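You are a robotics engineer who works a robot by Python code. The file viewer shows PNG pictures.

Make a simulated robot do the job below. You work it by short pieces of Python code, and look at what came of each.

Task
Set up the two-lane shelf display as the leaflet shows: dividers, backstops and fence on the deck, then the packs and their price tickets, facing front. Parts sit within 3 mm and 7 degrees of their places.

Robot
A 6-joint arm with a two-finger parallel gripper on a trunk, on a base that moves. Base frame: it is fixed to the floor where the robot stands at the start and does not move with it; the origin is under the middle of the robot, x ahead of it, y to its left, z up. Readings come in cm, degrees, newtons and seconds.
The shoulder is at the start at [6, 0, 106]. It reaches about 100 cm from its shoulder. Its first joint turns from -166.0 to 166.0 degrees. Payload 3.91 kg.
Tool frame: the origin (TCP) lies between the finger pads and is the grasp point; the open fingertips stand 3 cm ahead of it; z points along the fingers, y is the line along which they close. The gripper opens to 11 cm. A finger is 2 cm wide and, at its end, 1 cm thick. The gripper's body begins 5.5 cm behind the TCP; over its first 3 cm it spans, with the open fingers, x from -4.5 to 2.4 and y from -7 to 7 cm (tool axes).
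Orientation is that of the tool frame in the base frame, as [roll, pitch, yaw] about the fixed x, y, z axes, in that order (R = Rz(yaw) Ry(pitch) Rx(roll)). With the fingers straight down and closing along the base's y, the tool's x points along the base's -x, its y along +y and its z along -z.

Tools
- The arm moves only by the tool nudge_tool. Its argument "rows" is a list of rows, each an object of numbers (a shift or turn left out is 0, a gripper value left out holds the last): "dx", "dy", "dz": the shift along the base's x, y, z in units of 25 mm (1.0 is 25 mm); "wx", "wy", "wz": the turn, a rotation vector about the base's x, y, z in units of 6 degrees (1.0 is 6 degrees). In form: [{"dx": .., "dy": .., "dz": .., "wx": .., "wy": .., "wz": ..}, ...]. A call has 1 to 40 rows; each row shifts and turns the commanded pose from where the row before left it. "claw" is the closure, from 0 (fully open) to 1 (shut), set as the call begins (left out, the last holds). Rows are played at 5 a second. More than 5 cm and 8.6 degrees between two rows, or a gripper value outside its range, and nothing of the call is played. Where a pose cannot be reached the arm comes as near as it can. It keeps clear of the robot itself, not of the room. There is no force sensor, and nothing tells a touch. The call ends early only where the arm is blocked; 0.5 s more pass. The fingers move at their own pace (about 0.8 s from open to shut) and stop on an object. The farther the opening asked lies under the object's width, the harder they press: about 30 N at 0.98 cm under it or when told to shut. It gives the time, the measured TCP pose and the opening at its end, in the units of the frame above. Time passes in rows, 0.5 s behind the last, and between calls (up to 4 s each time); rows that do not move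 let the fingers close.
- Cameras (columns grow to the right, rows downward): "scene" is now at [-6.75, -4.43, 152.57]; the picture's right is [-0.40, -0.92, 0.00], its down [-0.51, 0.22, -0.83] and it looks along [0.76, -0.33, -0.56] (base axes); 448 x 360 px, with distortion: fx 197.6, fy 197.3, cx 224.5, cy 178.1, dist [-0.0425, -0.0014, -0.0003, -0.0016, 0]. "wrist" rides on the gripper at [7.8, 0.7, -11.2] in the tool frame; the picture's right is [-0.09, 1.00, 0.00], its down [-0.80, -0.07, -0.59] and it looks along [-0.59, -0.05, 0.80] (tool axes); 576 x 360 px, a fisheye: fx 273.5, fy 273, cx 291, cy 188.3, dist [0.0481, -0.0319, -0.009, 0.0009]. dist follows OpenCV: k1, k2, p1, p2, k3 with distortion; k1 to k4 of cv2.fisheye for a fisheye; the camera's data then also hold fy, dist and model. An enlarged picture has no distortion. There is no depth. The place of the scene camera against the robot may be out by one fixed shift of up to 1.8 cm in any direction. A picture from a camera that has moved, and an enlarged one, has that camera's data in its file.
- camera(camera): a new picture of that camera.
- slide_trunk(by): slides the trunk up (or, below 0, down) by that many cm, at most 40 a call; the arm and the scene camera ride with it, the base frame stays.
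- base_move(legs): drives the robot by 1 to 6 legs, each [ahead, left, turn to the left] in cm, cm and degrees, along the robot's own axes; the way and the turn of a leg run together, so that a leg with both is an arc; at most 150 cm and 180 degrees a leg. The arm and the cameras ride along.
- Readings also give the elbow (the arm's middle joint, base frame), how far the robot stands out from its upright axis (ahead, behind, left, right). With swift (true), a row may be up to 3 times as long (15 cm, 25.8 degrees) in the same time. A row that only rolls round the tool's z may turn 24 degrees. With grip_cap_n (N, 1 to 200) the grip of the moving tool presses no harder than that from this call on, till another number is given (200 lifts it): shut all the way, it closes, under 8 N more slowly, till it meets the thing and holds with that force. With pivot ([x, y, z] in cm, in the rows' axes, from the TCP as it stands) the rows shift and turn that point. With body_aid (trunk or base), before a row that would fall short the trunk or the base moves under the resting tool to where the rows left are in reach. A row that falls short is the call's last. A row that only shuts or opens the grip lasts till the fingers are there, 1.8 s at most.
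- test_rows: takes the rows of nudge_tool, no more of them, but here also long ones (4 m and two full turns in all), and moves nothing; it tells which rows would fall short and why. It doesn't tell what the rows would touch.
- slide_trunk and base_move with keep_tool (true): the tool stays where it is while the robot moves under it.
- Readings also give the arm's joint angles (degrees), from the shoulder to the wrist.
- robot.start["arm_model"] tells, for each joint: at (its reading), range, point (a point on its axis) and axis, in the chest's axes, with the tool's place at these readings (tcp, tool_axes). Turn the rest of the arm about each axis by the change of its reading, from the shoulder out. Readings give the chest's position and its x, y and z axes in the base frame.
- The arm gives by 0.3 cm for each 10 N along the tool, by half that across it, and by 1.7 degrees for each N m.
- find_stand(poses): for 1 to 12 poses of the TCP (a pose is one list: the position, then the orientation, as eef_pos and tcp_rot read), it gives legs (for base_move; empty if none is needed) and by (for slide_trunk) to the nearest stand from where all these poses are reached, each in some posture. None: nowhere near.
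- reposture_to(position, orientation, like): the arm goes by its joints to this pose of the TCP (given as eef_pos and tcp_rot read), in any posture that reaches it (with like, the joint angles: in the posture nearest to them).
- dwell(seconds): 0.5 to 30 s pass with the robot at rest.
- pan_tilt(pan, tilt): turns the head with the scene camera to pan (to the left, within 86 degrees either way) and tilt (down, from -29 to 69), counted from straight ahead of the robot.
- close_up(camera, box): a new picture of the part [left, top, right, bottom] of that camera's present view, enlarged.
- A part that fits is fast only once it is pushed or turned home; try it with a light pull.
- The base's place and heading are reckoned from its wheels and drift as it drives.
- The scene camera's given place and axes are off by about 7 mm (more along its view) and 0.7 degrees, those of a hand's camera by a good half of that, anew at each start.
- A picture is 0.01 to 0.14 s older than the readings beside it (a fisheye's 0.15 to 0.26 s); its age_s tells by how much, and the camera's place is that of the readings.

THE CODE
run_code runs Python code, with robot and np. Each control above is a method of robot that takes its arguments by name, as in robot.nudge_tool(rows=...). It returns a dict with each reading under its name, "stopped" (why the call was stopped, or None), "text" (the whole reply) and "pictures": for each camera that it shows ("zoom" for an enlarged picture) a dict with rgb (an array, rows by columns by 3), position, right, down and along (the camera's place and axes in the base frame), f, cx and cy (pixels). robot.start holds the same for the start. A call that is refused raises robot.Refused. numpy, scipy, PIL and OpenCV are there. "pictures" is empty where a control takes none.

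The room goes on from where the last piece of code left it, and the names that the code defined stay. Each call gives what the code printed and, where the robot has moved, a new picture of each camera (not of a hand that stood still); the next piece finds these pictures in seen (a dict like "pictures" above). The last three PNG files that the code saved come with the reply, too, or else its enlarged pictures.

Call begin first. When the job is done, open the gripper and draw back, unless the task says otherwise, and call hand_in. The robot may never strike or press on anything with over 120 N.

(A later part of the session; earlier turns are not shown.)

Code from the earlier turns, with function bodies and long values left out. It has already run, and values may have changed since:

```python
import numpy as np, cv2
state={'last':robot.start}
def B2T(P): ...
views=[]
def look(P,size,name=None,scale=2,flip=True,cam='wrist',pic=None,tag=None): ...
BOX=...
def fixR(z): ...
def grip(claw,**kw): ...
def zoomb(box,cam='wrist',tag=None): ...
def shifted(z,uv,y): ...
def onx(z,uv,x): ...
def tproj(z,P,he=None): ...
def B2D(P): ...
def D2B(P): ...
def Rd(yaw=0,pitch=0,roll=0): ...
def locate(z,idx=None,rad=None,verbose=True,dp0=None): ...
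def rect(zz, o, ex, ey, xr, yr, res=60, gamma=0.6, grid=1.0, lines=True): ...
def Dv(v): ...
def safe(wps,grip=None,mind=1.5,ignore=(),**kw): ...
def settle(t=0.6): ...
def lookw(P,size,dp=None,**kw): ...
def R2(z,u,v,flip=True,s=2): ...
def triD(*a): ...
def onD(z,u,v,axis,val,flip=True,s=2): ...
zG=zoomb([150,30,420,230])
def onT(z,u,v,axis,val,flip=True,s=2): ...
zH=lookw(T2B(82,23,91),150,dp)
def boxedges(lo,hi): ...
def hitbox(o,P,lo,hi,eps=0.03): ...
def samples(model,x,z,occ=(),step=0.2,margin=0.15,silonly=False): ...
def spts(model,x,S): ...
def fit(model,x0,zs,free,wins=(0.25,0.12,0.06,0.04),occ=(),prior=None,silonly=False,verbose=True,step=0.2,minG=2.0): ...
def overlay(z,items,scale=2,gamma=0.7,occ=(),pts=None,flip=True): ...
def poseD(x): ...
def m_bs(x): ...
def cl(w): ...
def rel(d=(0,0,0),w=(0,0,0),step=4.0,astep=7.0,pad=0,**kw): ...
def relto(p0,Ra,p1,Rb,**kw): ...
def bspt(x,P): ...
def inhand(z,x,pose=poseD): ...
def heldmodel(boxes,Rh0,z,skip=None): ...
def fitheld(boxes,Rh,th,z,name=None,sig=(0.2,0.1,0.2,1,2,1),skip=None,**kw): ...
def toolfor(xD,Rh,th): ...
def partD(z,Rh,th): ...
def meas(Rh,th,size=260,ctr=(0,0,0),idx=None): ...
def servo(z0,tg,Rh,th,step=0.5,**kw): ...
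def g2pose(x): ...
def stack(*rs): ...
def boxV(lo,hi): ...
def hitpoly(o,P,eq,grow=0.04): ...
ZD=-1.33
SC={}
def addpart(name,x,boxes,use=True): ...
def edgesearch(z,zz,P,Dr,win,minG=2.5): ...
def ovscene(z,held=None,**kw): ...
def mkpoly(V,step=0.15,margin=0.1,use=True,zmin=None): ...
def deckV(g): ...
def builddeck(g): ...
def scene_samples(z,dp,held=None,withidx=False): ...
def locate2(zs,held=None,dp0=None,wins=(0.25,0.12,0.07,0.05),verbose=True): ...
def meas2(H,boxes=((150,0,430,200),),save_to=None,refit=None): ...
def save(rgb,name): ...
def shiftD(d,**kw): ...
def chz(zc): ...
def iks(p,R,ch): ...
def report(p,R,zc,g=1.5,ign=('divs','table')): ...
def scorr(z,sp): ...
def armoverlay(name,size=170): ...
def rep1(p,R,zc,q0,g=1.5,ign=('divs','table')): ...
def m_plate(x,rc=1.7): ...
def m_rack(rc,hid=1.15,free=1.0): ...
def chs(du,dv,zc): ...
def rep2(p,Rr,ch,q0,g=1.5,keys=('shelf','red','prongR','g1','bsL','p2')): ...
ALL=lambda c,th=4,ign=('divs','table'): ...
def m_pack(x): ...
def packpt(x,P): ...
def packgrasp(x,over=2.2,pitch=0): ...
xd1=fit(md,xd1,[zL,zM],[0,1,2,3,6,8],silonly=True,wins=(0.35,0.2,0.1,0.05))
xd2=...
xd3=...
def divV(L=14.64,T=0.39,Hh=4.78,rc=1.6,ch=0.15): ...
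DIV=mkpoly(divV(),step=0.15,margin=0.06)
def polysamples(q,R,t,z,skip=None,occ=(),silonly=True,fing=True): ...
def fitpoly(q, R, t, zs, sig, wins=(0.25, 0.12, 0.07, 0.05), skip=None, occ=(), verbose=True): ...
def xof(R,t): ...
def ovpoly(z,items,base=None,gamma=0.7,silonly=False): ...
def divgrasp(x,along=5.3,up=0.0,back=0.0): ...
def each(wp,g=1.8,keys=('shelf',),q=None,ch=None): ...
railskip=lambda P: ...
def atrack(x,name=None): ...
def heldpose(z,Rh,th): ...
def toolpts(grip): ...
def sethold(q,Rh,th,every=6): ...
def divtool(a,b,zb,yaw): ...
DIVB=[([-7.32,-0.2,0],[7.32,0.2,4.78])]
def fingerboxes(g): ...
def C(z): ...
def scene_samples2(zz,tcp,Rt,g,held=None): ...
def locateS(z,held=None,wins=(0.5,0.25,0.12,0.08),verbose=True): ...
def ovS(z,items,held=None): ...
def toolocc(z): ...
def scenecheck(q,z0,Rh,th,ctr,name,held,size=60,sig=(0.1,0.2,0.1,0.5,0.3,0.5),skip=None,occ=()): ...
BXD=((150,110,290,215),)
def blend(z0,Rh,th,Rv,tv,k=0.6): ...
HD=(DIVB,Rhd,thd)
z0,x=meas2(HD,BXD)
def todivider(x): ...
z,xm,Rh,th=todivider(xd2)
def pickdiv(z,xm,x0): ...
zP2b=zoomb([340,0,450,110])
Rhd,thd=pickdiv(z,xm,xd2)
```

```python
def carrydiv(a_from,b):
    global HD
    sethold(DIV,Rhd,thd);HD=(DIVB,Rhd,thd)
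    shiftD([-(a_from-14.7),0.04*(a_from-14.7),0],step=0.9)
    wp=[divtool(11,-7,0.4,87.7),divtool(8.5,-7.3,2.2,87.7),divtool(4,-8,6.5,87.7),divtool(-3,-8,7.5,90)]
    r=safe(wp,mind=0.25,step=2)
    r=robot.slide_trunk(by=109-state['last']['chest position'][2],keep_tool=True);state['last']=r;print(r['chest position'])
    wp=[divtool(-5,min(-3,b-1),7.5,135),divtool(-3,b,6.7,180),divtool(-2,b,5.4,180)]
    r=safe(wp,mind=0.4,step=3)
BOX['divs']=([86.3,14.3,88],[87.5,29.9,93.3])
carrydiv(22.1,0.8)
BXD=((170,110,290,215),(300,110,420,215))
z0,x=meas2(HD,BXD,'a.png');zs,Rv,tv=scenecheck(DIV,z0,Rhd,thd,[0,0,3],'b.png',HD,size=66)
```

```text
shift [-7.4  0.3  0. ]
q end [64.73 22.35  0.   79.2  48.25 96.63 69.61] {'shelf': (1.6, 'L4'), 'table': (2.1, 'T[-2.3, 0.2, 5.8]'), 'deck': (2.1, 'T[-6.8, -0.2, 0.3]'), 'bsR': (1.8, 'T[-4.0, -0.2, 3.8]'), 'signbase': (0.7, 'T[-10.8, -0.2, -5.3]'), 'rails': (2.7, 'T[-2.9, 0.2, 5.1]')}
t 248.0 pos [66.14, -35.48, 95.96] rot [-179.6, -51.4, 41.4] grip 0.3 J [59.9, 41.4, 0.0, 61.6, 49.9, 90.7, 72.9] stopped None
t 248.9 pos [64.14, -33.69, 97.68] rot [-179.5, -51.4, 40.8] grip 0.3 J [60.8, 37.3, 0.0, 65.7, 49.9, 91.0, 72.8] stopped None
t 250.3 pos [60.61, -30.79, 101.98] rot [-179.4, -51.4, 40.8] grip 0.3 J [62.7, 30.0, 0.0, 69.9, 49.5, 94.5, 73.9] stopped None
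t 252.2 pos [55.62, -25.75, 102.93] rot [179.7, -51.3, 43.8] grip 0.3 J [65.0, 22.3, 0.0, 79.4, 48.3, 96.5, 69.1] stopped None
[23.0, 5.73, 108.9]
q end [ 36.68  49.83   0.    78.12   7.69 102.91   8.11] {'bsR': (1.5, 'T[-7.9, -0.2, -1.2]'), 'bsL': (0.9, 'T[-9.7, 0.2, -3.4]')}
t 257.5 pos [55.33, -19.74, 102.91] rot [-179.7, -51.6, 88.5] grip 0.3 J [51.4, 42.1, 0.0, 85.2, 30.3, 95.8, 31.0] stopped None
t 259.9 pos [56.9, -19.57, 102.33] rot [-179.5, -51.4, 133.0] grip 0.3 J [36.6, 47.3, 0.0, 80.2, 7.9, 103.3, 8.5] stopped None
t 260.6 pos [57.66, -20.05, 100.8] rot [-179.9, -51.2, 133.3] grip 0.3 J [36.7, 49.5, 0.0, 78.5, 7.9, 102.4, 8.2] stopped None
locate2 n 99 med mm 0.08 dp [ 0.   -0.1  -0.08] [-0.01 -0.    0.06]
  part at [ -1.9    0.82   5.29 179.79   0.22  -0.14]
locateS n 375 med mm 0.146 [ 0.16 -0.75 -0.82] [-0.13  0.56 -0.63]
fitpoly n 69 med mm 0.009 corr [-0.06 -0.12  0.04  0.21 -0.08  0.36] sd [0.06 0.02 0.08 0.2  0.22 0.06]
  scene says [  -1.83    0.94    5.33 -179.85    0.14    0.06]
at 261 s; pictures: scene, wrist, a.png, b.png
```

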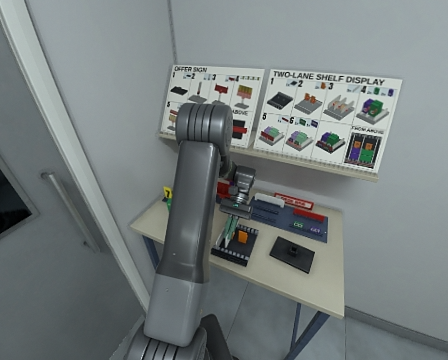

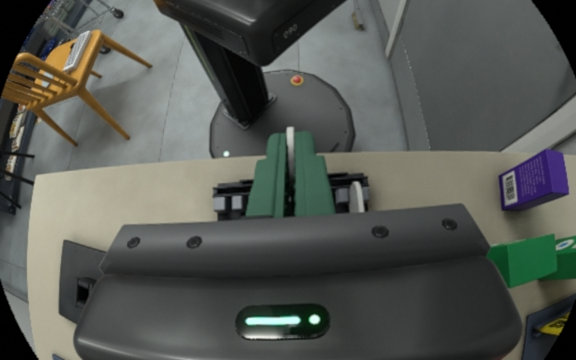

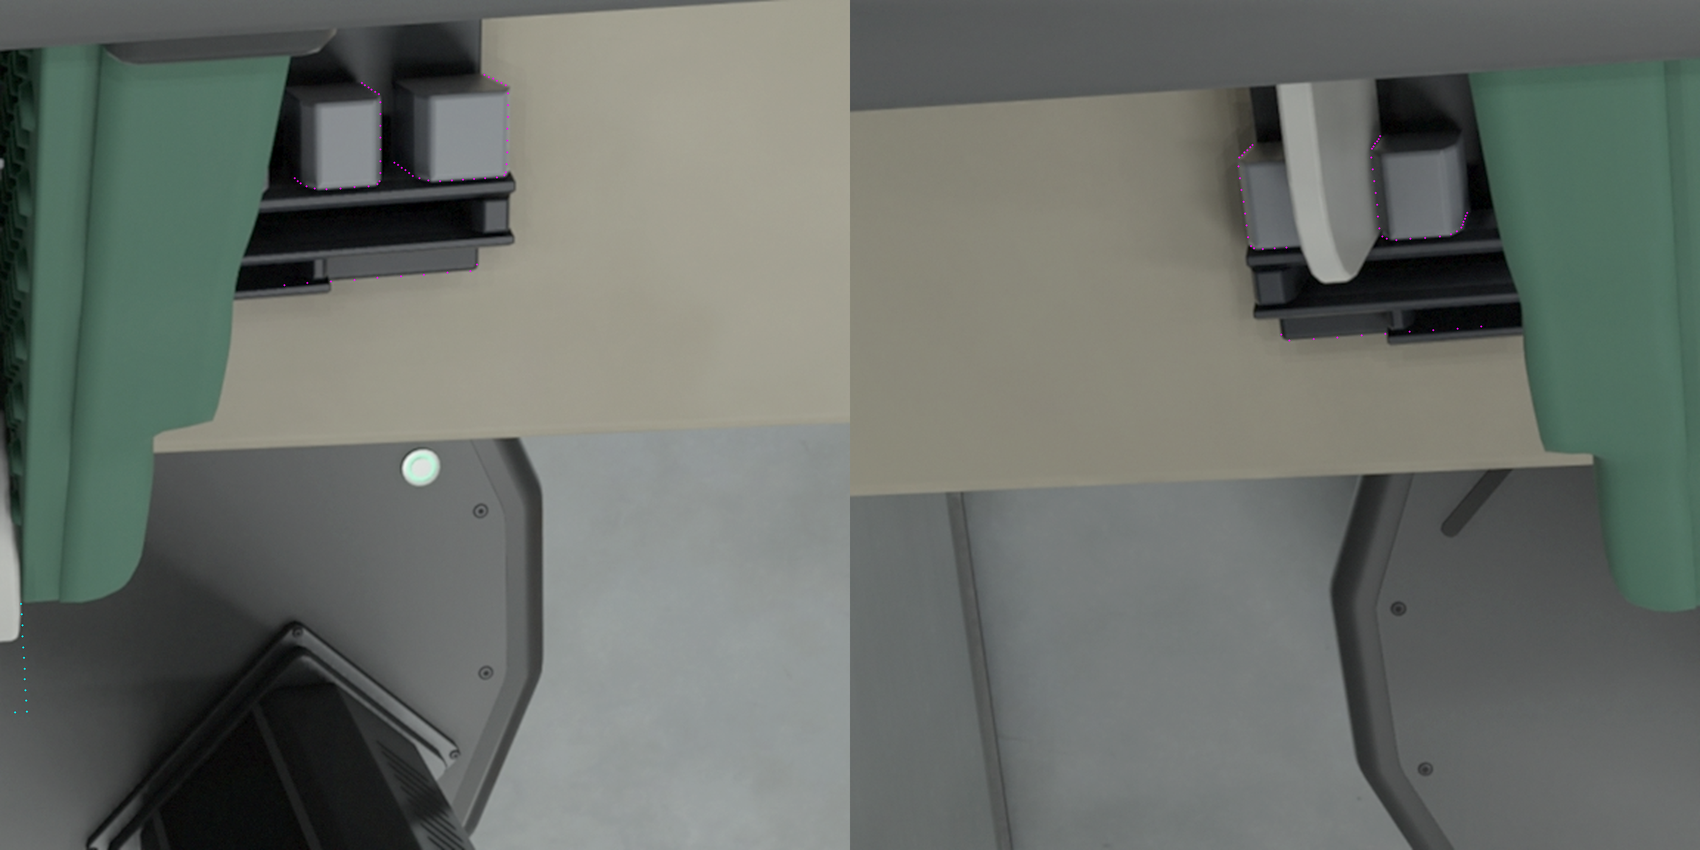

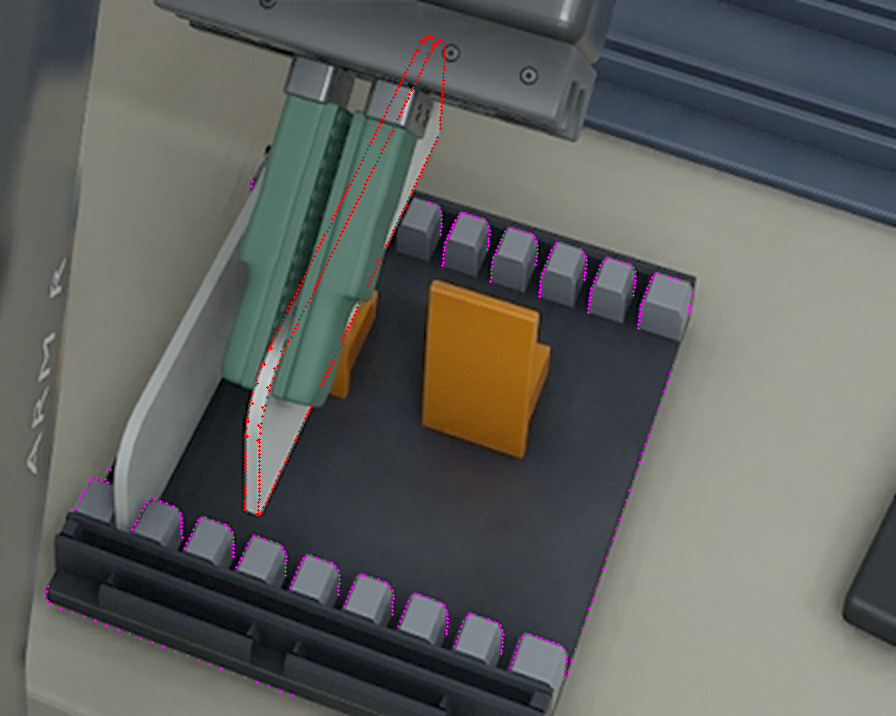

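```python
def hoverdiv(z0,b,BXD):
    global Rhd,thd,HD
    servo(z0,[-0.2,b-0.03,0.9,180,0,0],Rhd,thd,step=0.9)
    z0,x=meas2(HD,BXD);zs,Rv,tv=scenecheck(DIV,z0,Rhd,thd,[0,0,1],'a.png',HD,size=62)
    Rhd,thd=blend(z0,Rhd,thd,Rv,tv,0.7);HD=(DIVB,Rhd,thd)
    servo(z0,[0,b,0.3,180,0,0],Rhd,thd,step=0.3);z0,x=meas2(HD,BXD);zs,Rv,tv=scenecheck(DIV,z0,Rhd,thd,[0,0,1],'b.png',HD,size=62)
    Rhd,thd=blend(z0,Rhd,thd,Rv,tv,0.6);HD=(DIVB,Rhd,thd)
    return z0
z0=hoverdiv(z0,0.8,BXD)
```

```text
move D [ 1.72 -0.05 -4.38] turn D [-0.14  0.22  0.21]
locate2 n 155 med mm 0.104 dp [-0.07 -0.06  0.04] [0.   0.02 0.02]
  part at [  -0.06    0.83    1.   -179.74    0.14   -0.15]
locateS n 352 med mm 0.139 [ 0.16 -0.75 -0.77] [-0.13  0.59 -0.61]
fitpoly n 56 med mm 0.014 corr [-0.07 -0.06  0.03  0.41 -0.11  0.47] sd [0.06 0.02 0.08 0.21 0.27 0.09]
  scene says [   0.01    0.89    1.04 -179.27    0.04    0.26]
  move D [ 0.02 -0.04 -0.72] turn D [ 0.14  0.07 -0.59]
locate2 n 159 med mm 0.106 dp [ 0.03 -0.06  0.05] [0.01 0.01 0.02]
  part at [  -0.03    0.8     0.27 -179.86   -0.05    0.23]
locateS n 330 med mm 0.137 [ 0.16 -0.76 -0.77] [-0.12  0.59 -0.61]
fitpoly n 63 med mm 0.029 corr [-0.03 -0.   -0.    0.14 -0.14  0.09] sd [0.06 0.02 0.08 0.2  0.24 0.06]
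  scene says [  -0.      0.8     0.27 -179.77   -0.19    0.38]
at 265 s; pictures: scene, wrist, a.png, b.png
```

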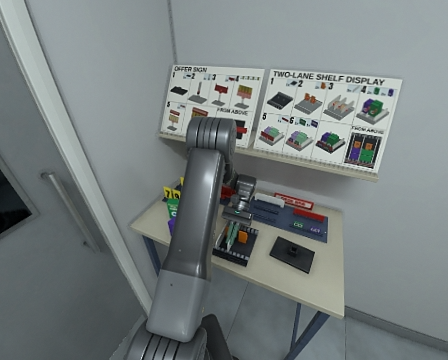

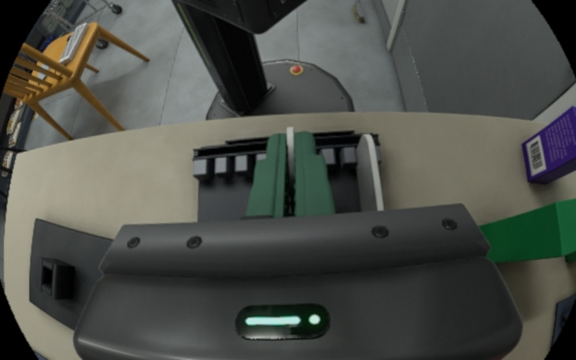

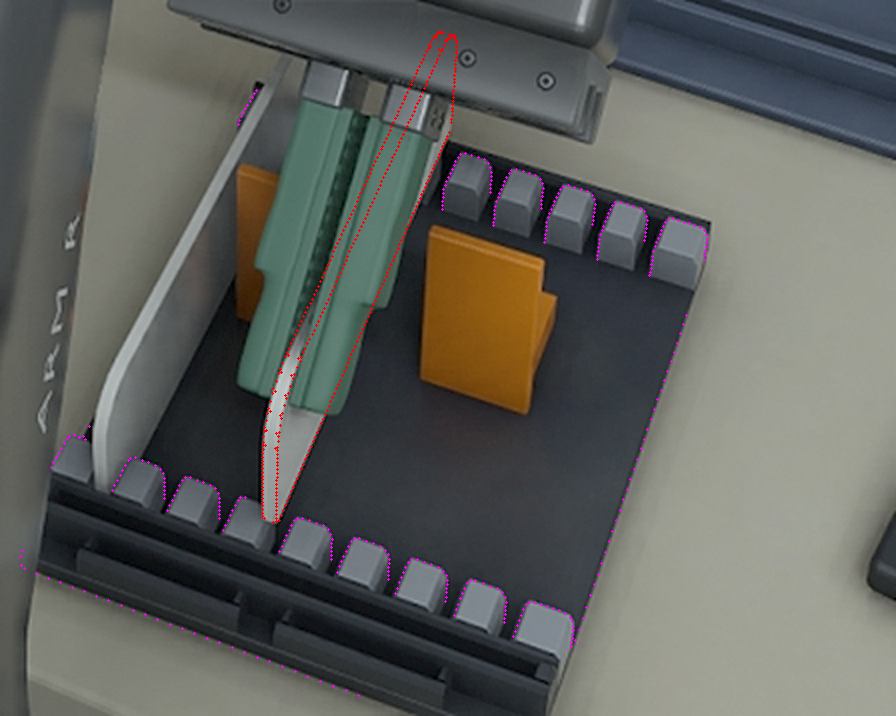

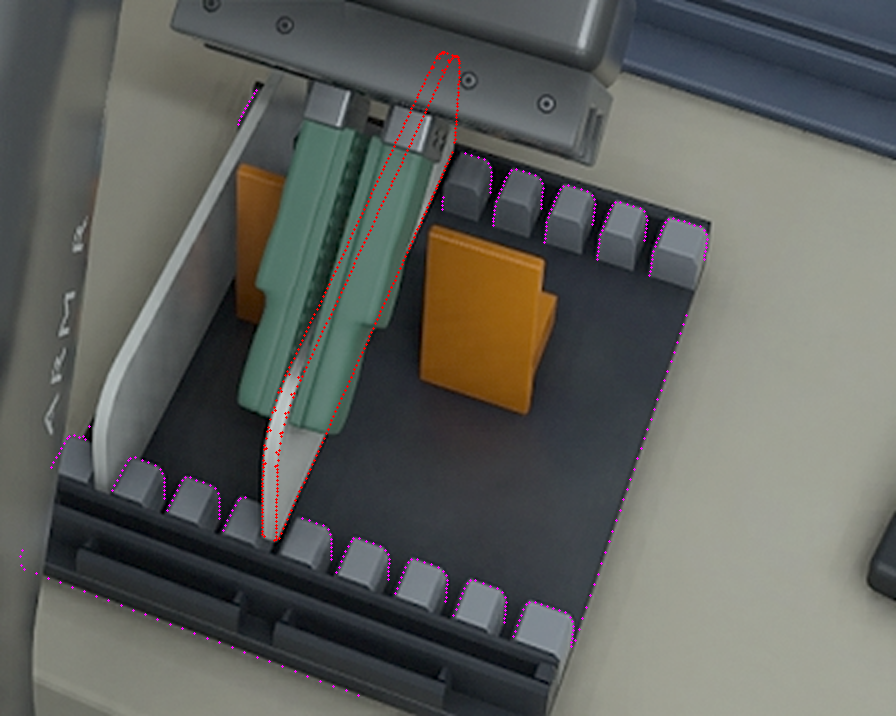

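```python
def insertdiv(z0,b,BXD):
    x=partD(z0,Rhd,thd);print(x)
    shiftD([-x[0]*0.6,(b-x[1])*0.6,-0.55-x[2]],step=0.15);z0,x=meas2(HD,BXD)
    assert x[2]<-0.35 and abs(x[1]-b)<0.1
    shiftD([-x[0]*0.5,(b-x[1])*0.5,-1.15-x[2]],step=0.15);z0,x=meas2(HD,BXD)
    assert x[2]<-0.95
    shiftD([0,0,-1.33-x[2]-0.2],step=0.1);z0,x=meas2(HD,BXD)
    zs,Rv,tv=scenecheck(DIV,z0,Rhd,thd,[0,0,1],'b.png',HD,size=62,skip=lambda P:(np.abs(P[:,0])>5.9)&(P[:,2]<1.6))
insertdiv(z0,0.8,BXD)
```

```text
[  -0.01    0.8     0.27 -179.81   -0.14    0.32]
  shift [ 0.01 -0.   -0.82]
locate2 n 149 med mm 0.086 dp [ 0.05 -0.02 -0.08] [-0.01 -0.01  0.03]
  part at [   0.      0.82   -0.51 -179.79    0.06    0.3 ]
  shift [-0.   -0.01 -0.64]
locate2 n 156 med mm 0.07 dp [ 0.04 -0.08  0.05] [-0.01  0.    0.02]
  part at [   0.01    0.79   -1.16 -179.87   -0.15    0.2 ]
  shift [ 0.    0.   -0.37]
locate2 n 154 med mm 0.079 dp [ 0.02 -0.13 -0.06] [-0.01 -0.01  0.04]
  part at [   0.      0.8    -1.34 -179.83   -0.08    0.06]
locateS n 294 med mm 0.144 [ 0.13 -0.75 -0.72] [-0.1   0.58 -0.62]
fitpoly n 29 med mm 0.027 corr [-0.06 -0.02  0.04 -0.12 -0.05  0.06] sd [0.07 0.04 0.09 0.3  0.29 0.42]
  scene says [   0.06    0.82   -1.31 -179.77   -0.12   -0.06]
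at 271 s; pictures: scene, wrist, b.png
```

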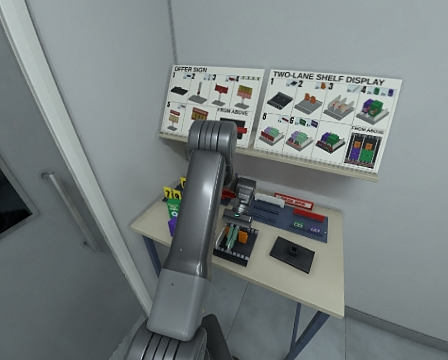

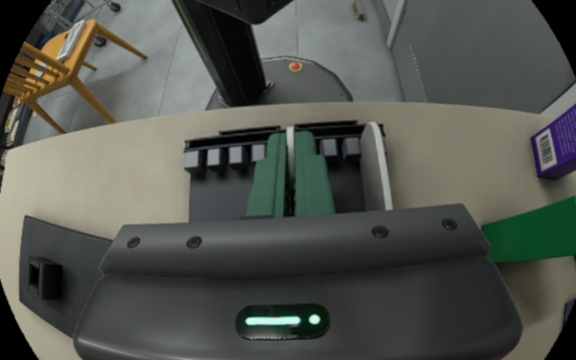

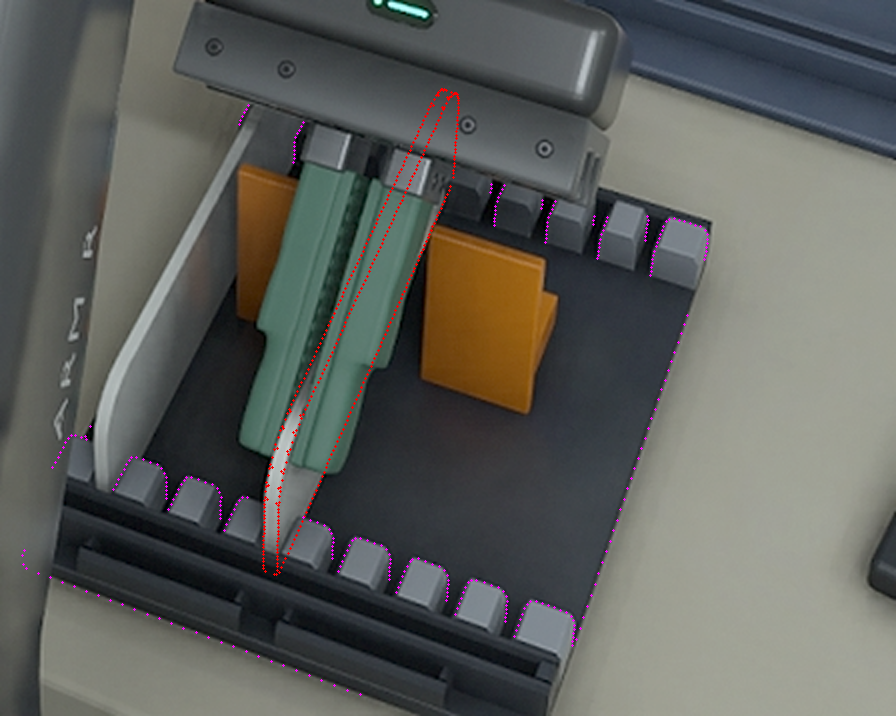

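```python
shiftD([0,0,0.2],step=0.1);r=grip(cl(1.8));sethold(None,None,None)
shiftD([-1.0,0,3.2],step=1.0);shiftD([-2,0,3.5],step=2)
SC['divM']=mkpoly(np.array(divV())+[0,0.8,ZD],use=False)
BOX['dM']=([51.8,29.0,88],[66.6,29.9,93.5])
P,e=triD((zG,365,754),(zH,817,187));print(P,e,B2T(D2B(P)));P,e=triD((zG,360,764),(zH,811,222));print(P,e,B2T(D2B(P)))
assert B2T(D2B(P))[2]<93.5
def atrack(x,name=None):
    z0=zoomb([40,100,170,215] if x[0]>25 else [60,100,215,215]);dp=locate2(z0);z=zoomb([240,90,360,210]);z['dp']=dp
    Rv,tv=fitpoly(DIV,*poseD(x),[z],[0.1,0.2,0.05,0.3,0.05,0.1],skip=railskip);xm=np.r_[xof(Rv,tv)[:4],0,0,x[6:]];print(xof(Rv,tv))
    zz=C(z);Rh,th=zz['R'].T@Rv,zz['R'].T@(tv-zz['tcp']);print('pad point in tool',Rh@[5.3,0,3.98]+th,'normal',np.round(Rh[:,1],4))
    if name: save(ovpoly(z,[(DIV,Rv,tv)]),name)
    return z,xm,Rh,th
xd3[0]=27.55
z,xm,Rh,th=todivider(xd3)
save(ovscene(views[-2]),'b.png')
```

```text
shift [0.  0.  0.2]
  shift [-1.   0.   3.2]
  shift [-2.   0.   3.5]
[32.87 -9.12  2.27] 0.0 [92.36 20.39 92.3 ]
[31.27 -9.14  2.35] 0.01 [90.76 20.33 92.38]
q end [64.59 39.31  0.   87.28 50.14 78.12 51.97] {}
t 276.3 pos [55.28, -19.64, 103.04] rot [-179.6, -51.4, 87.9] grip 1.8 J [51.4, 41.9, 0.0, 85.5, 30.5, 95.3, 31.4] stopped None
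t 278.7 pos [57.3, -27.24, 102.88] rot [179.4, -51.3, 41.8] grip 1.8 J [64.4, 39.3, 0.0, 87.5, 50.3, 77.9, 51.7] stopped None
[22.9, 5.71, 90.95]
q end [54.97 63.16  0.   21.79 51.21 97.93 90.07] {'shelf': (1.4, 'L4'), 'divs': (0.1, 'T[-1.0, -0.9, 1.5]'), 'bsR': (1.4, 'T[-1.0, -1.9, 3.0]'), 'dM': (2.2, 'T[1.0, -1.9, 3.0]')}
t 283.6 pos [62.4, -34.51, 97.33] rot [179.7, -50.9, 41.3] grip 1.8 J [62.6, 37.1, 0.0, 66.2, 49.1, 91.6, 71.0] stopped None
t 284.5 pos [65.87, -35.09, 95.85] rot [180.0, -51.0, 41.1] grip 1.8 J [59.9, 40.5, 0.0, 62.9, 49.7, 89.7, 72.7] stopped None
t 286.3 pos [69.64, -35.02, 95.04] rot [180.0, -51.0, 41.5] grip 1.8 J [56.7, 43.3, 0.0, 59.5, 50.3, 88.1, 75.0] stopped None
t 288.4 pos [79.53, -45.53, 95.09] rot [-179.7, -50.9, 40.9] grip 1.8 J [54.9, 63.0, 0.0, 21.9, 51.1, 97.9, 90.2] stopped None
locate2 n 73 med mm 0.113 dp [-0.19 -0.04  0.02] [-0.01  0.04  0.06]
fitpoly n 34 med mm 0.04 corr [-0.04  0.   -0.   -0.1  -0.   -0.01] sd [0.03 0.02 0.05 0.21 0.05 0.1 ]
[27.55 -7.29 -1.55 87.74 -0.   -0.1 ]
pad point in tool [-2.55  0.04  0.7 ] normal [-0.01 -1.    0.  ]
at 289 s; pictures: scene, wrist, a.png, b.png
```

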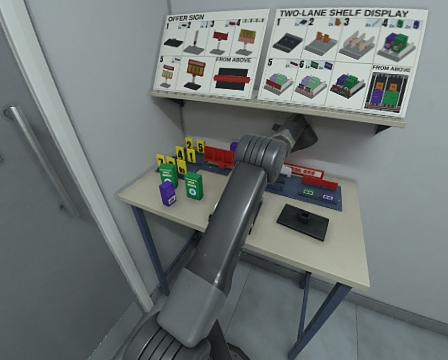

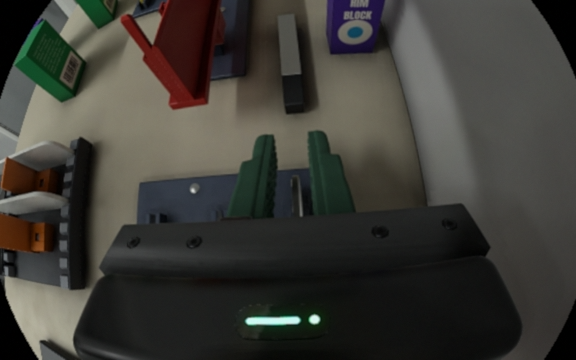

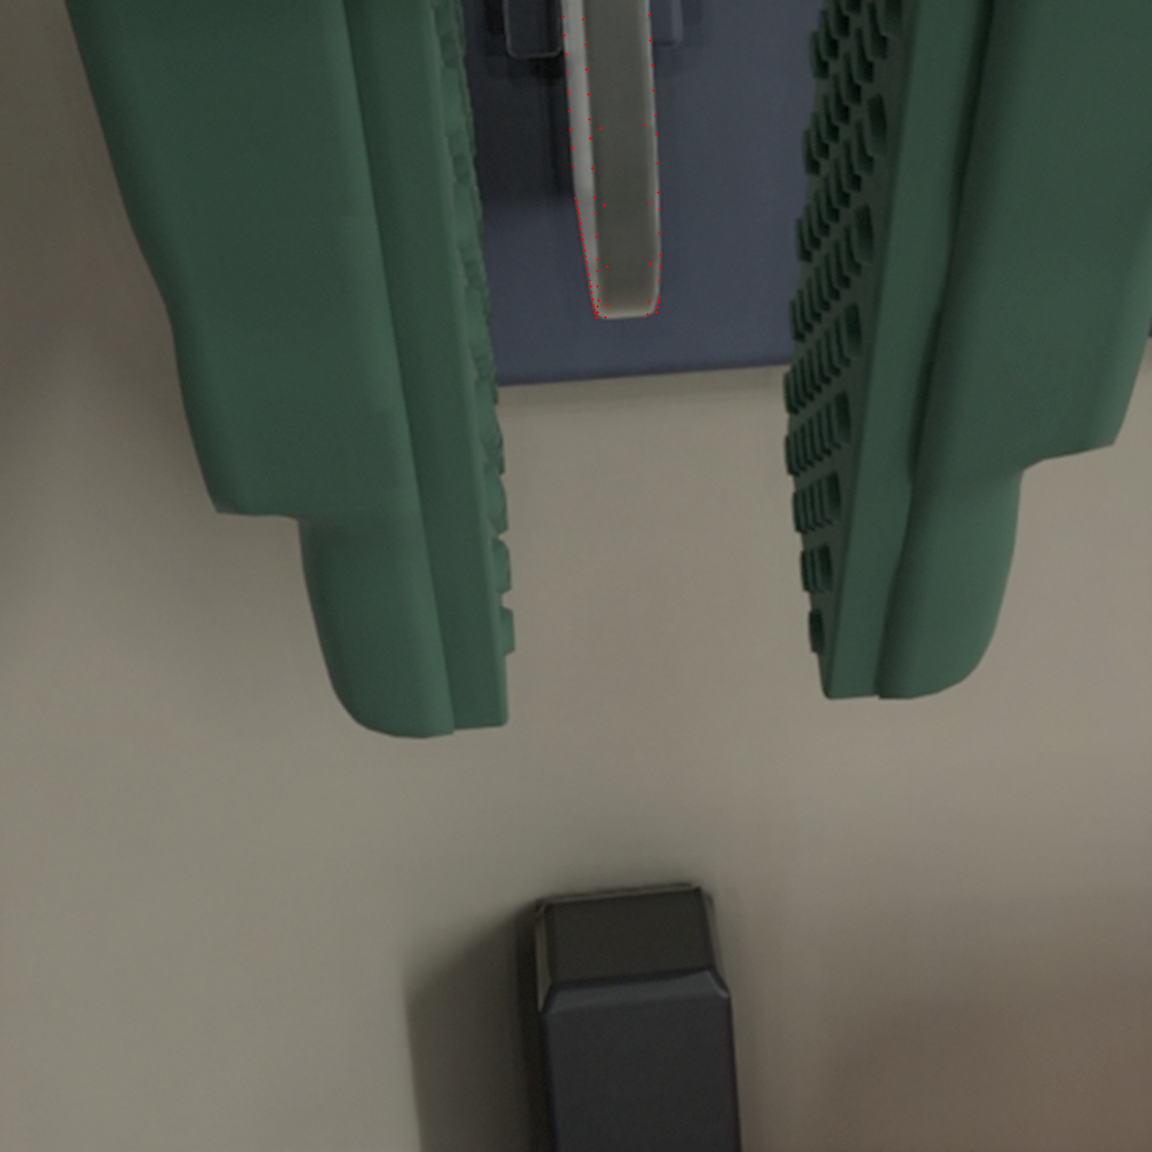

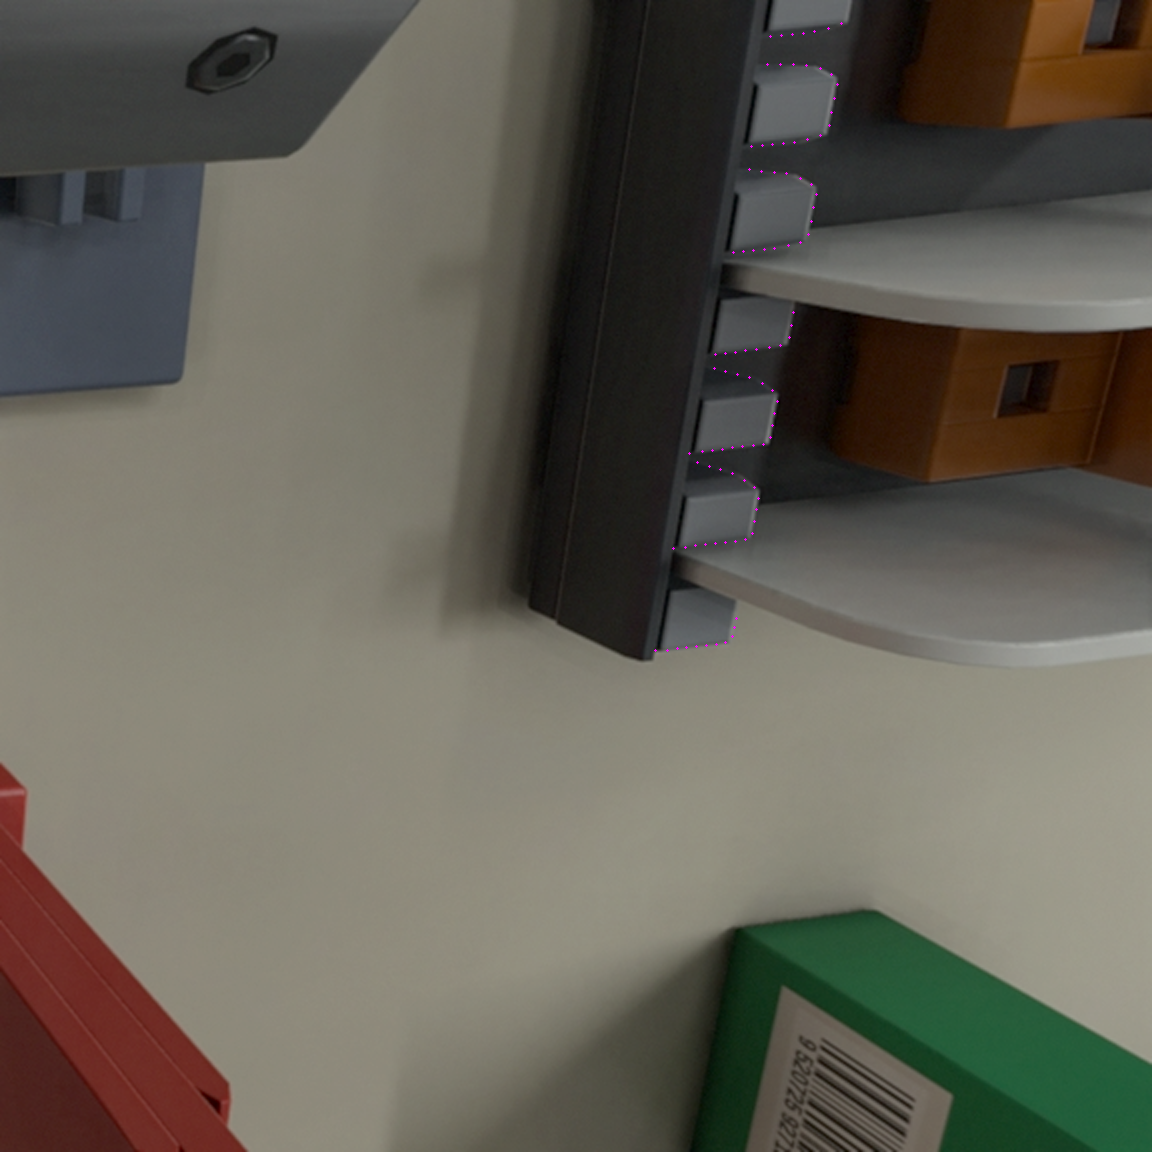

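```python
zP2c=zoomb([290,0,410,110]);zP2c['dp']=z['dp'];zRed=zoomb([110,0,260,115]);zRed['dp']=z['dp']
Rhd,thd=pickdiv(z,xm,xd3)
```

```text
move D [-0.06 -2.68 -0.34] turn D [ 0.05 -0.26  0.01]
locate2 n 108 med mm 0.09 dp [-0.04  0.03  0.03] [0.01 0.02 0.01]
fitpoly n 51 med mm 0.046 corr [-0.04 -0.03 -0.   -0.21 -0.   -0.03] sd [0.03 0.02 0.05 0.2  0.05 0.09]
[27.58 -7.3  -1.55 87.72 -0.   -0.21]
pad point in tool [-0.73 -0.04  2.56] normal [-0. -1. -0.]
  move D [-0.01 -0.08 -0.79] turn D [-0.06  0.22  0.04]
locate2 n 108 med mm 0.078 dp [-0.13 -0.08  0.01] [-0.01  0.02  0.05]
fitpoly n 50 med mm 0.024 corr [ 0.   -0.02  0.   -0.05  0.   -0.01] sd [0.04 0.02 0.05 0.2  0.05 0.09]
[27.57 -7.25 -1.55 87.74  0.   -0.05]
pad point in tool [-0.05 -0.01  2.2 ] normal [ 0. -1. -0.]
0.31
  shift [0.  0.  1.5]
locate2 n 116 med mm 0.086 dp [-0.03 -0.    0.02] [-0.    0.02  0.01]
[-0.07  0.01  1.42]
at 297 s; pictures: scene, wrist, a.png, b.png
```

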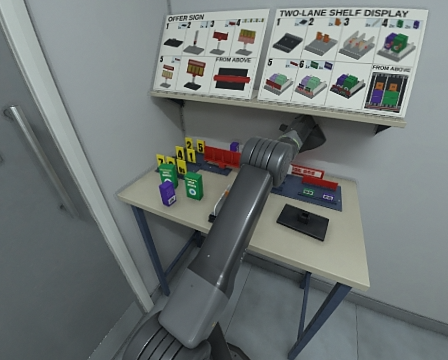

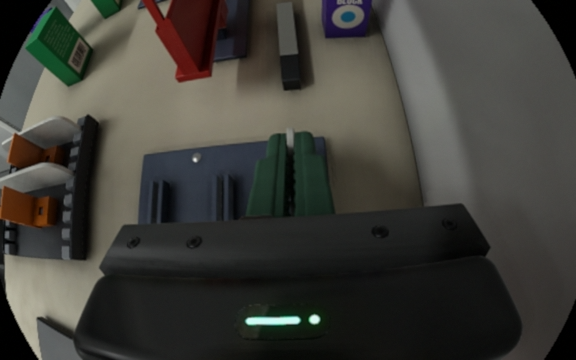

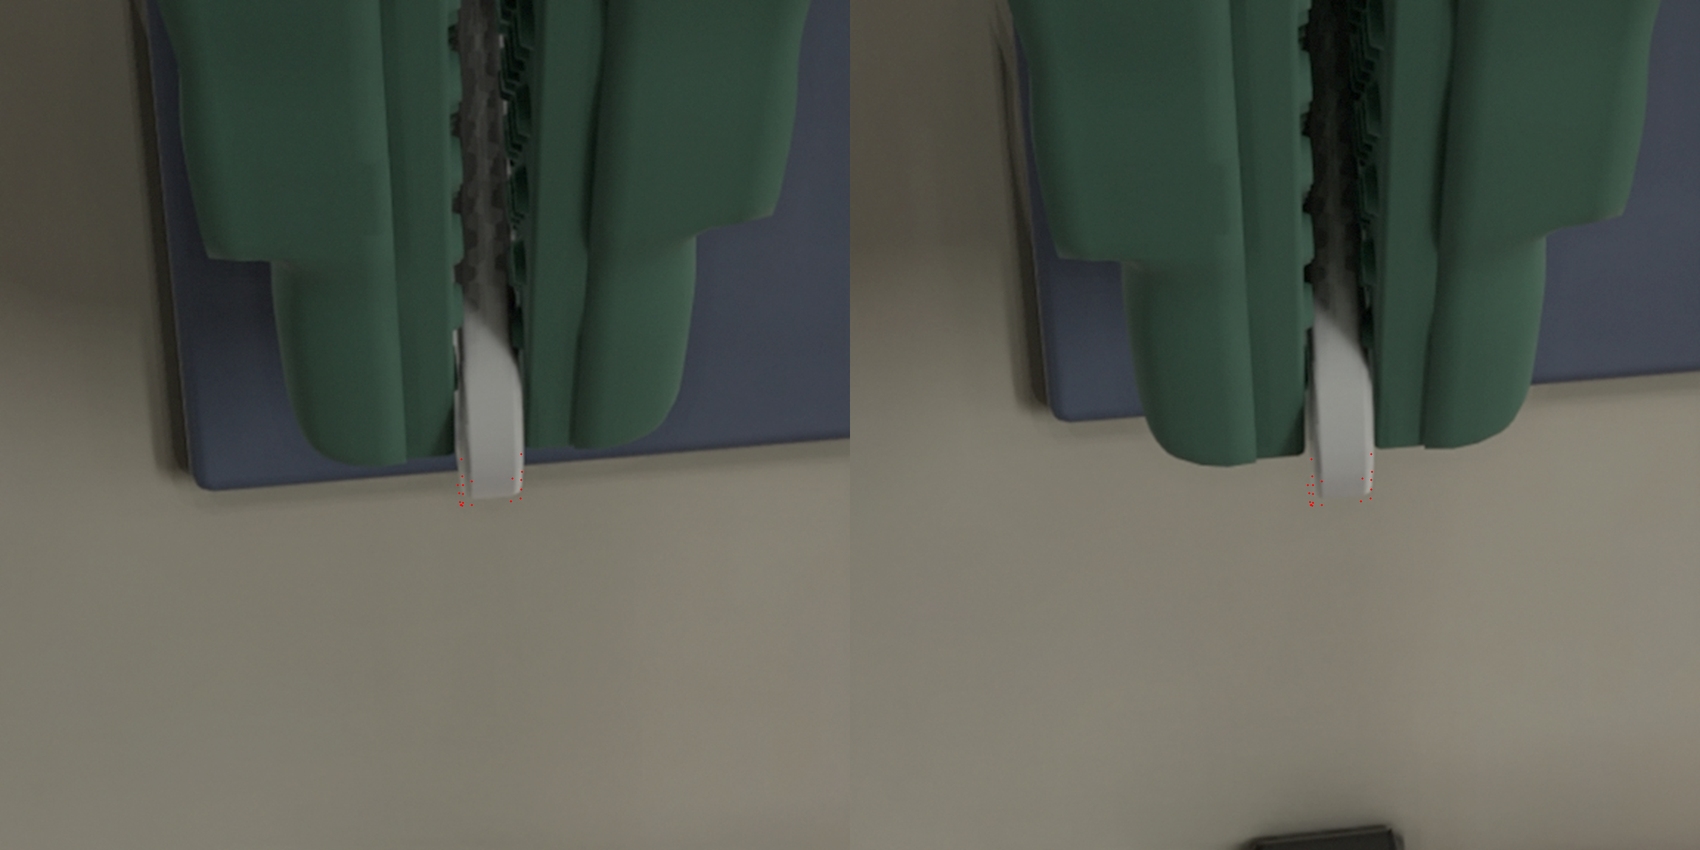

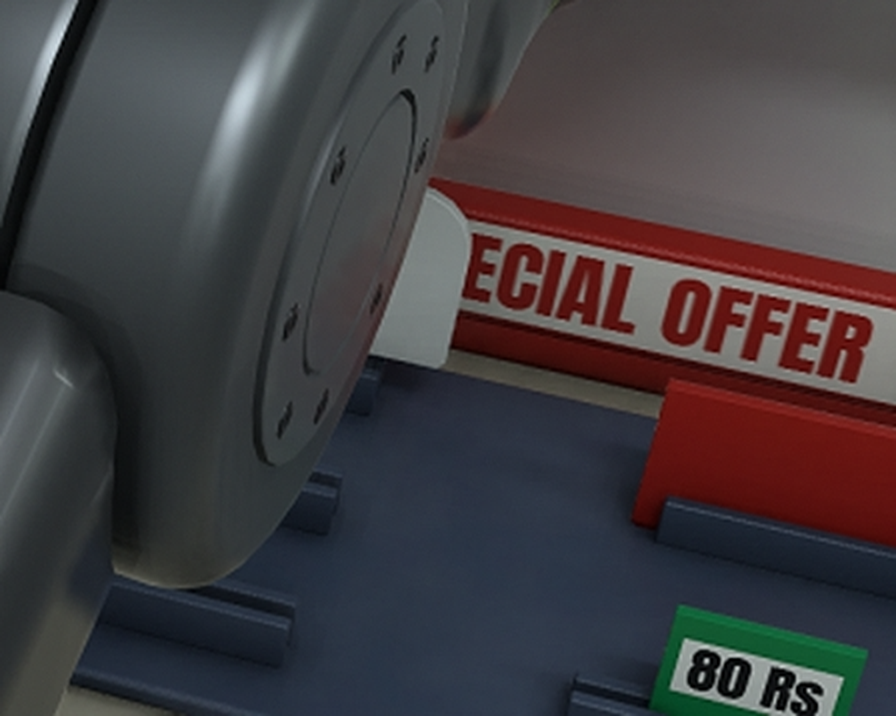

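```python
del BOX['divs']
BOX['signbase']=([54,-3,88],[67,14,89.3]);BOX['socket']=([58,3,88],[63,8.5,92.2])
sethold(DIV,Rhd,thd);HD=(DIVB,Rhd,thd)
shiftD([0,0,0.18]);shiftD([-12.9,0.2,0],step=0.9)
wp=[divtool(11,-7.5,0.4,87.7),divtool(8.3,-8.2,2.4,87.7),divtool(4,-8.6,6.5,87.7),divtool(-3,-9,7.5,90)]
r=safe(wp,mind=0.8,step=2)
r=robot.slide_trunk(by=109-state['last']['chest position'][2],keep_tool=True);state['last']=r;print(r['chest position'])
b=-5.59
wp=[divtool(-5,-7,7.5,135),divtool(-3,b,6.7,180),divtool(-2,b,5.4,180)]
r=safe(wp,mind=0.4,step=3)
BXD=((170,110,290,215),(300,110,420,215))
z0,x=meas2(HD,BXD,'c.png');z0=hoverdiv(z0,b,BXD)
```

```text
shift [0.   0.   0.18]
  shift [-12.9   0.2   0. ]
q end [65.89 22.59  0.   78.69 47.69 97.3  68.83] {'shelf': (1.5, 'L4'), 'table': (2.2, 'T[-10.9, 0.2, -4.8]'), 'deck': (2.1, 'T[-6.2, -0.2, 0.9]'), 'bsR': (1.8, 'T[-3.3, -0.2, 4.5]'), 'signbase': (2.8, 'T[-10.8, -0.2, -4.7]'), 'rails': (2.6, 'T[-2.3, 0.2, 5.8]'), 'dM': (1.5, 'T[-1.7, -0.2, 6.1]')}
t 301.5 pos [65.64, -35.77, 95.74] rot [179.9, -51.2, 41.2] grip 0.31 J [60.3, 41.3, 0.0, 61.9, 49.8, 90.3, 72.5] stopped None
t 302.5 pos [63.57, -34.04, 97.79] rot [179.7, -50.8, 41.4] grip 0.31 J [61.4, 36.9, 0.0, 65.5, 49.1, 91.4, 72.3] stopped None
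t 303.8 pos [60.08, -31.28, 101.99] rot [179.8, -50.8, 41.4] grip 0.31 J [63.3, 30.0, 0.0, 69.6, 48.8, 94.7, 73.3] stopped None
t 305.1 pos [55.0, -26.34, 102.82] rot [179.7, -51.1, 44.0] grip 0.31 J [66.0, 22.8, 0.0, 78.7, 47.7, 97.3, 68.5] stopped None
[22.81, 5.64, 108.76]
q end [ 43.2   49.71   0.    78.96   2.7  102.26   2.68] {'bsR': (1.5, 'T[-9.7, 0.2, -3.4]')}
t 310.2 pos [52.47, -22.61, 103.03] rot [-179.5, -51.5, 87.9] grip 0.31 J [55.9, 42.9, 0.0, 83.8, 27.4, 97.8, 28.5] stopped None
t 312.0 pos [52.53, -23.94, 102.11] rot [179.4, -50.6, 134.1] grip 0.31 J [43.3, 47.4, 0.0, 80.8, 2.8, 102.2, 2.3] stopped None
t 312.6 pos [52.87, -24.55, 100.68] rot [179.7, -51.2, 133.9] grip 0.31 J [43.5, 49.6, 0.0, 79.4, 2.6, 102.0, 2.3] stopped None
locate2 n 118 med mm 0.073 dp [-0.1  -0.01 -0.02] [-0.01  0.    0.03]
  part at [  -1.95   -5.61    5.34 -179.93   -0.01   -0.22]
  move D [ 1.75  0.02 -4.44] turn D [-0.22 -0.01 -0.07]
locate2 n 102 med mm 0.064 dp [ 0.02 -0.13 -0.04] [-0.02 -0.   -0.01]
  part at [  -0.14   -5.62    0.95 -179.94   -0.11    0.35]
locateS n 268 med mm 0.158 [ 0.09 -0.82 -0.78] [-0.08  0.55 -0.59]
fitpoly n 50 med mm 0.025 corr [-0.1  -0.07  0.07 -0.06 -0.06  0.26] sd [0.06 0.03 0.08 0.2  0.29 0.27]
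  scene says [  -0.03   -5.54    1.02 -179.68   -0.17    0.29]
  move D [ 0.05 -0.04 -0.71] turn D [ 0.31 -0.15 -0.25]
locate2 n 107 med mm 0.049 dp [ 0.12  0.05 -0.02] [ 0.01 -0.02  0.02]
  part at [ -0.01  -5.68   0.29 179.64   0.26   0.08]
locateS n 256 med mm 0.161 [ 0.07 -0.81 -0.82] [-0.1   0.53 -0.57]
fitpoly n 48 med mm 0.02 corr [-0.05 -0.04  0.03  0.12 -0.01  0.28] sd [0.06 0.03 0.09 0.21 0.29 0.28]
  scene says [  0.04  -5.64   0.32 179.92   0.25   0.2 ]
at 317 s; pictures: scene, wrist, c.png, a.png, b.png
```

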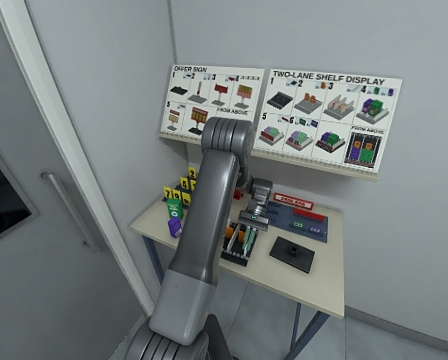

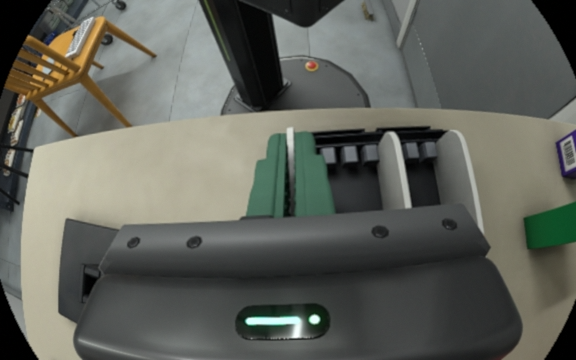

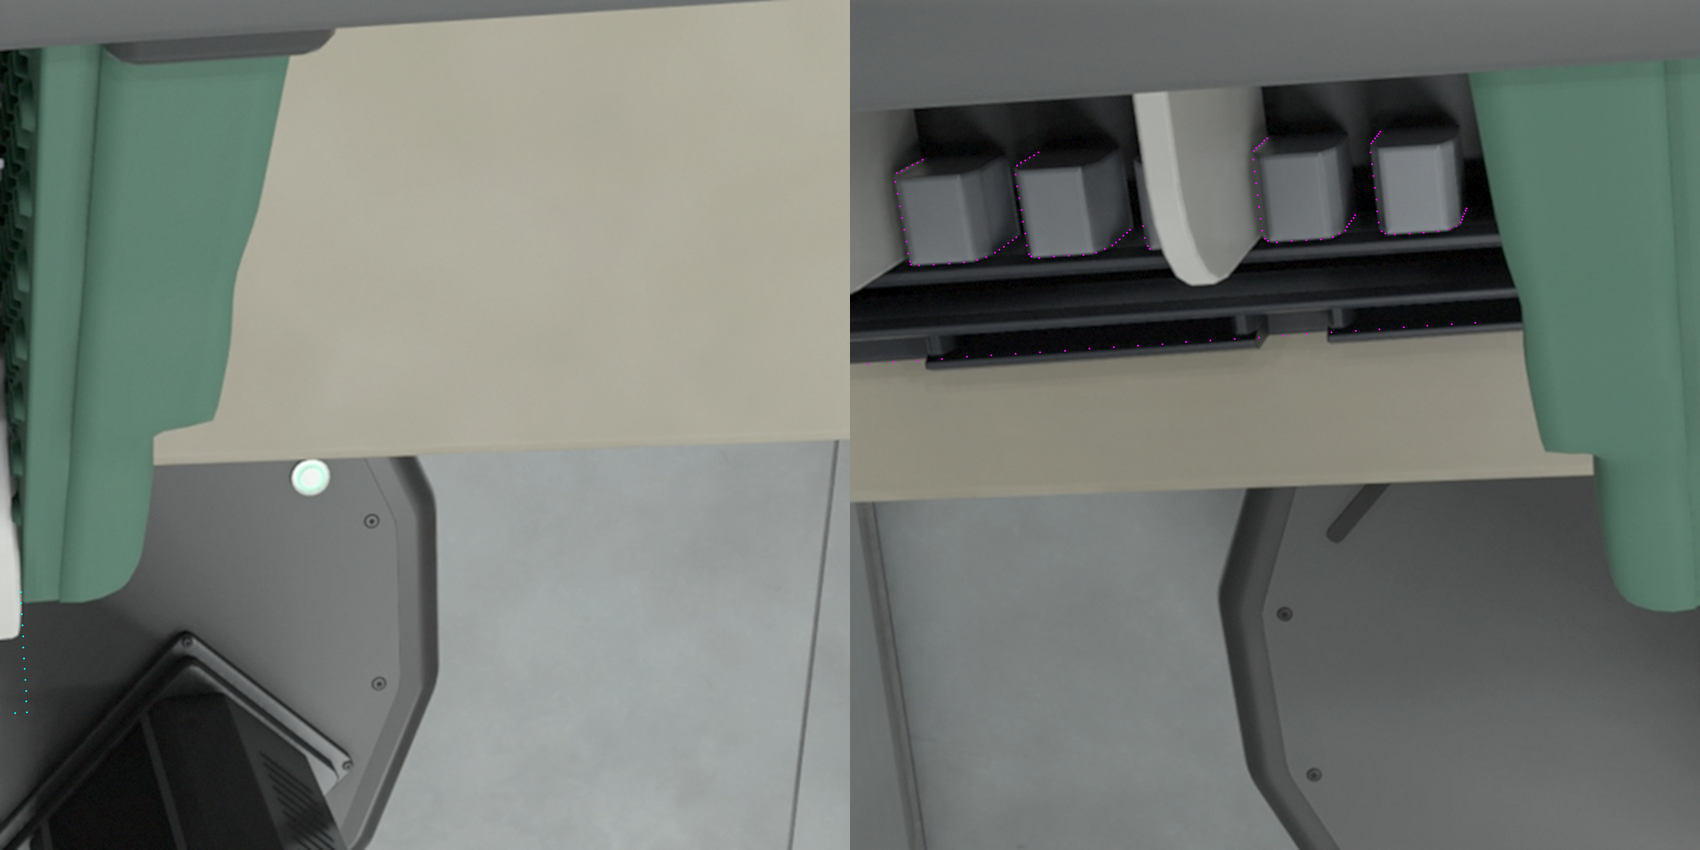

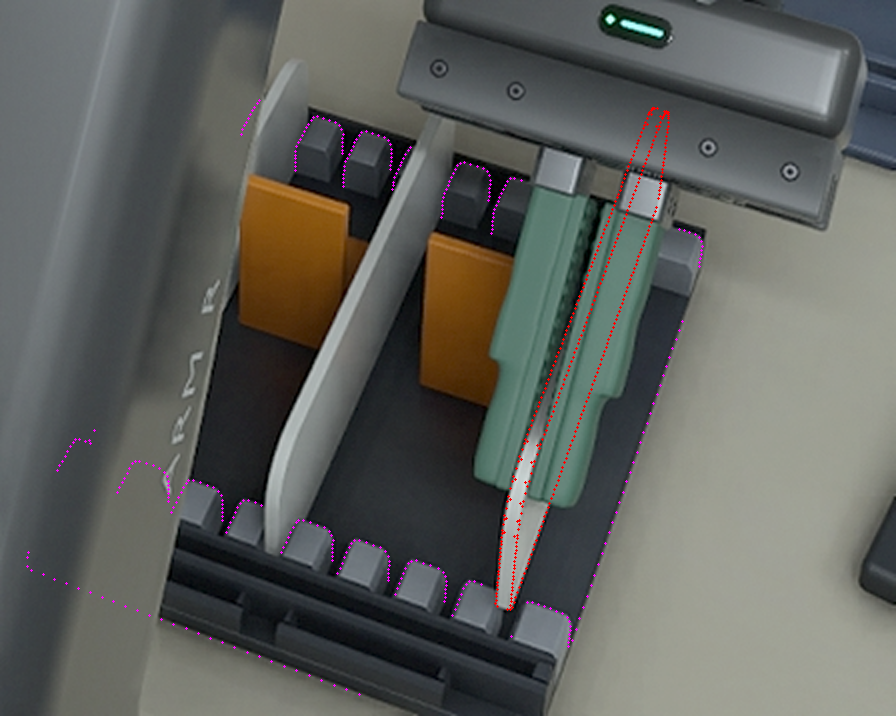

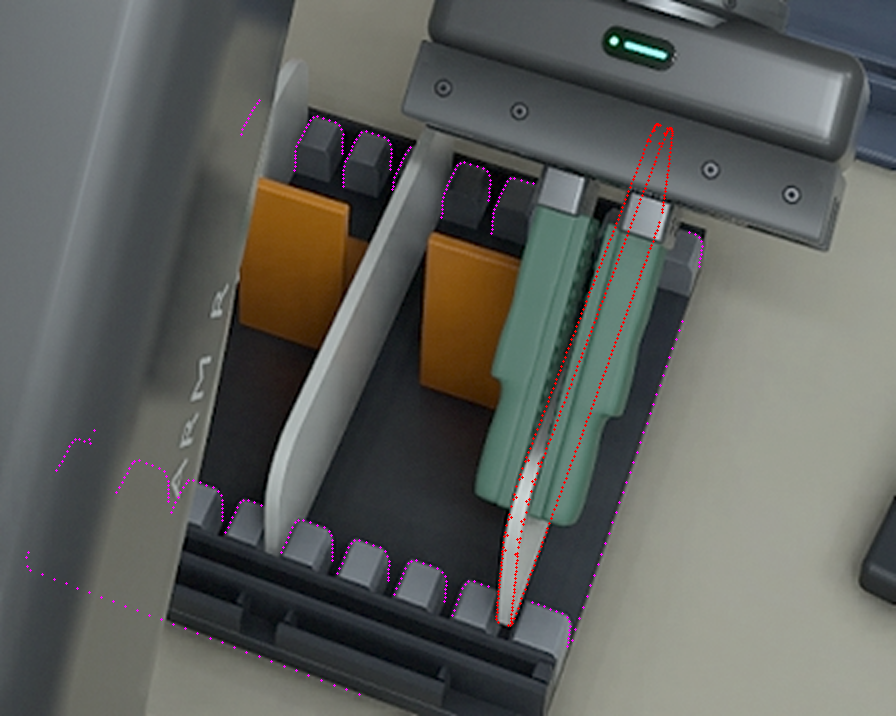

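```python
insertdiv(z0,-5.59,BXD)
```

```text
[  0.02  -5.66   0.3  179.81   0.25   0.16]
  shift [-0.01  0.04 -0.85]
locate2 n 95 med mm 0.063 dp [ 0.06 -0.19 -0.12] [-0.02 -0.   -0.  ]
  part at [ -0.03  -5.58  -0.48 179.9    0.52   0.14]
  shift [ 0.02 -0.01 -0.67]
locate2 n 74 med mm 0.085 dp [ 0.09 -0.06 -0.03] [-0.   -0.01  0.  ]
  part at [ -0.02  -5.59  -1.26 179.89   0.11   0.17]
  shift [ 0.    0.   -0.27]
locate2 n 71 med mm 0.055 dp [ 0.04 -0.01 -0.  ] [ 0.   -0.01  0.  ]
  part at [ -0.03  -5.57  -1.37 179.83  -0.11  -0.05]
locateS n 227 med mm 0.134 [ 0.02 -0.76 -0.84] [-0.14  0.51 -0.57]
fitpoly n 26 med mm 0.013 corr [-0.05  0.    0.03  0.12 -0.03  0.13] sd [0.08 0.04 0.09 0.31 0.29 0.4 ]
  scene says [  0.02  -5.57  -1.34 179.97  -0.14   0.07]
at 322 s; pictures: scene, wrist, b.png
```

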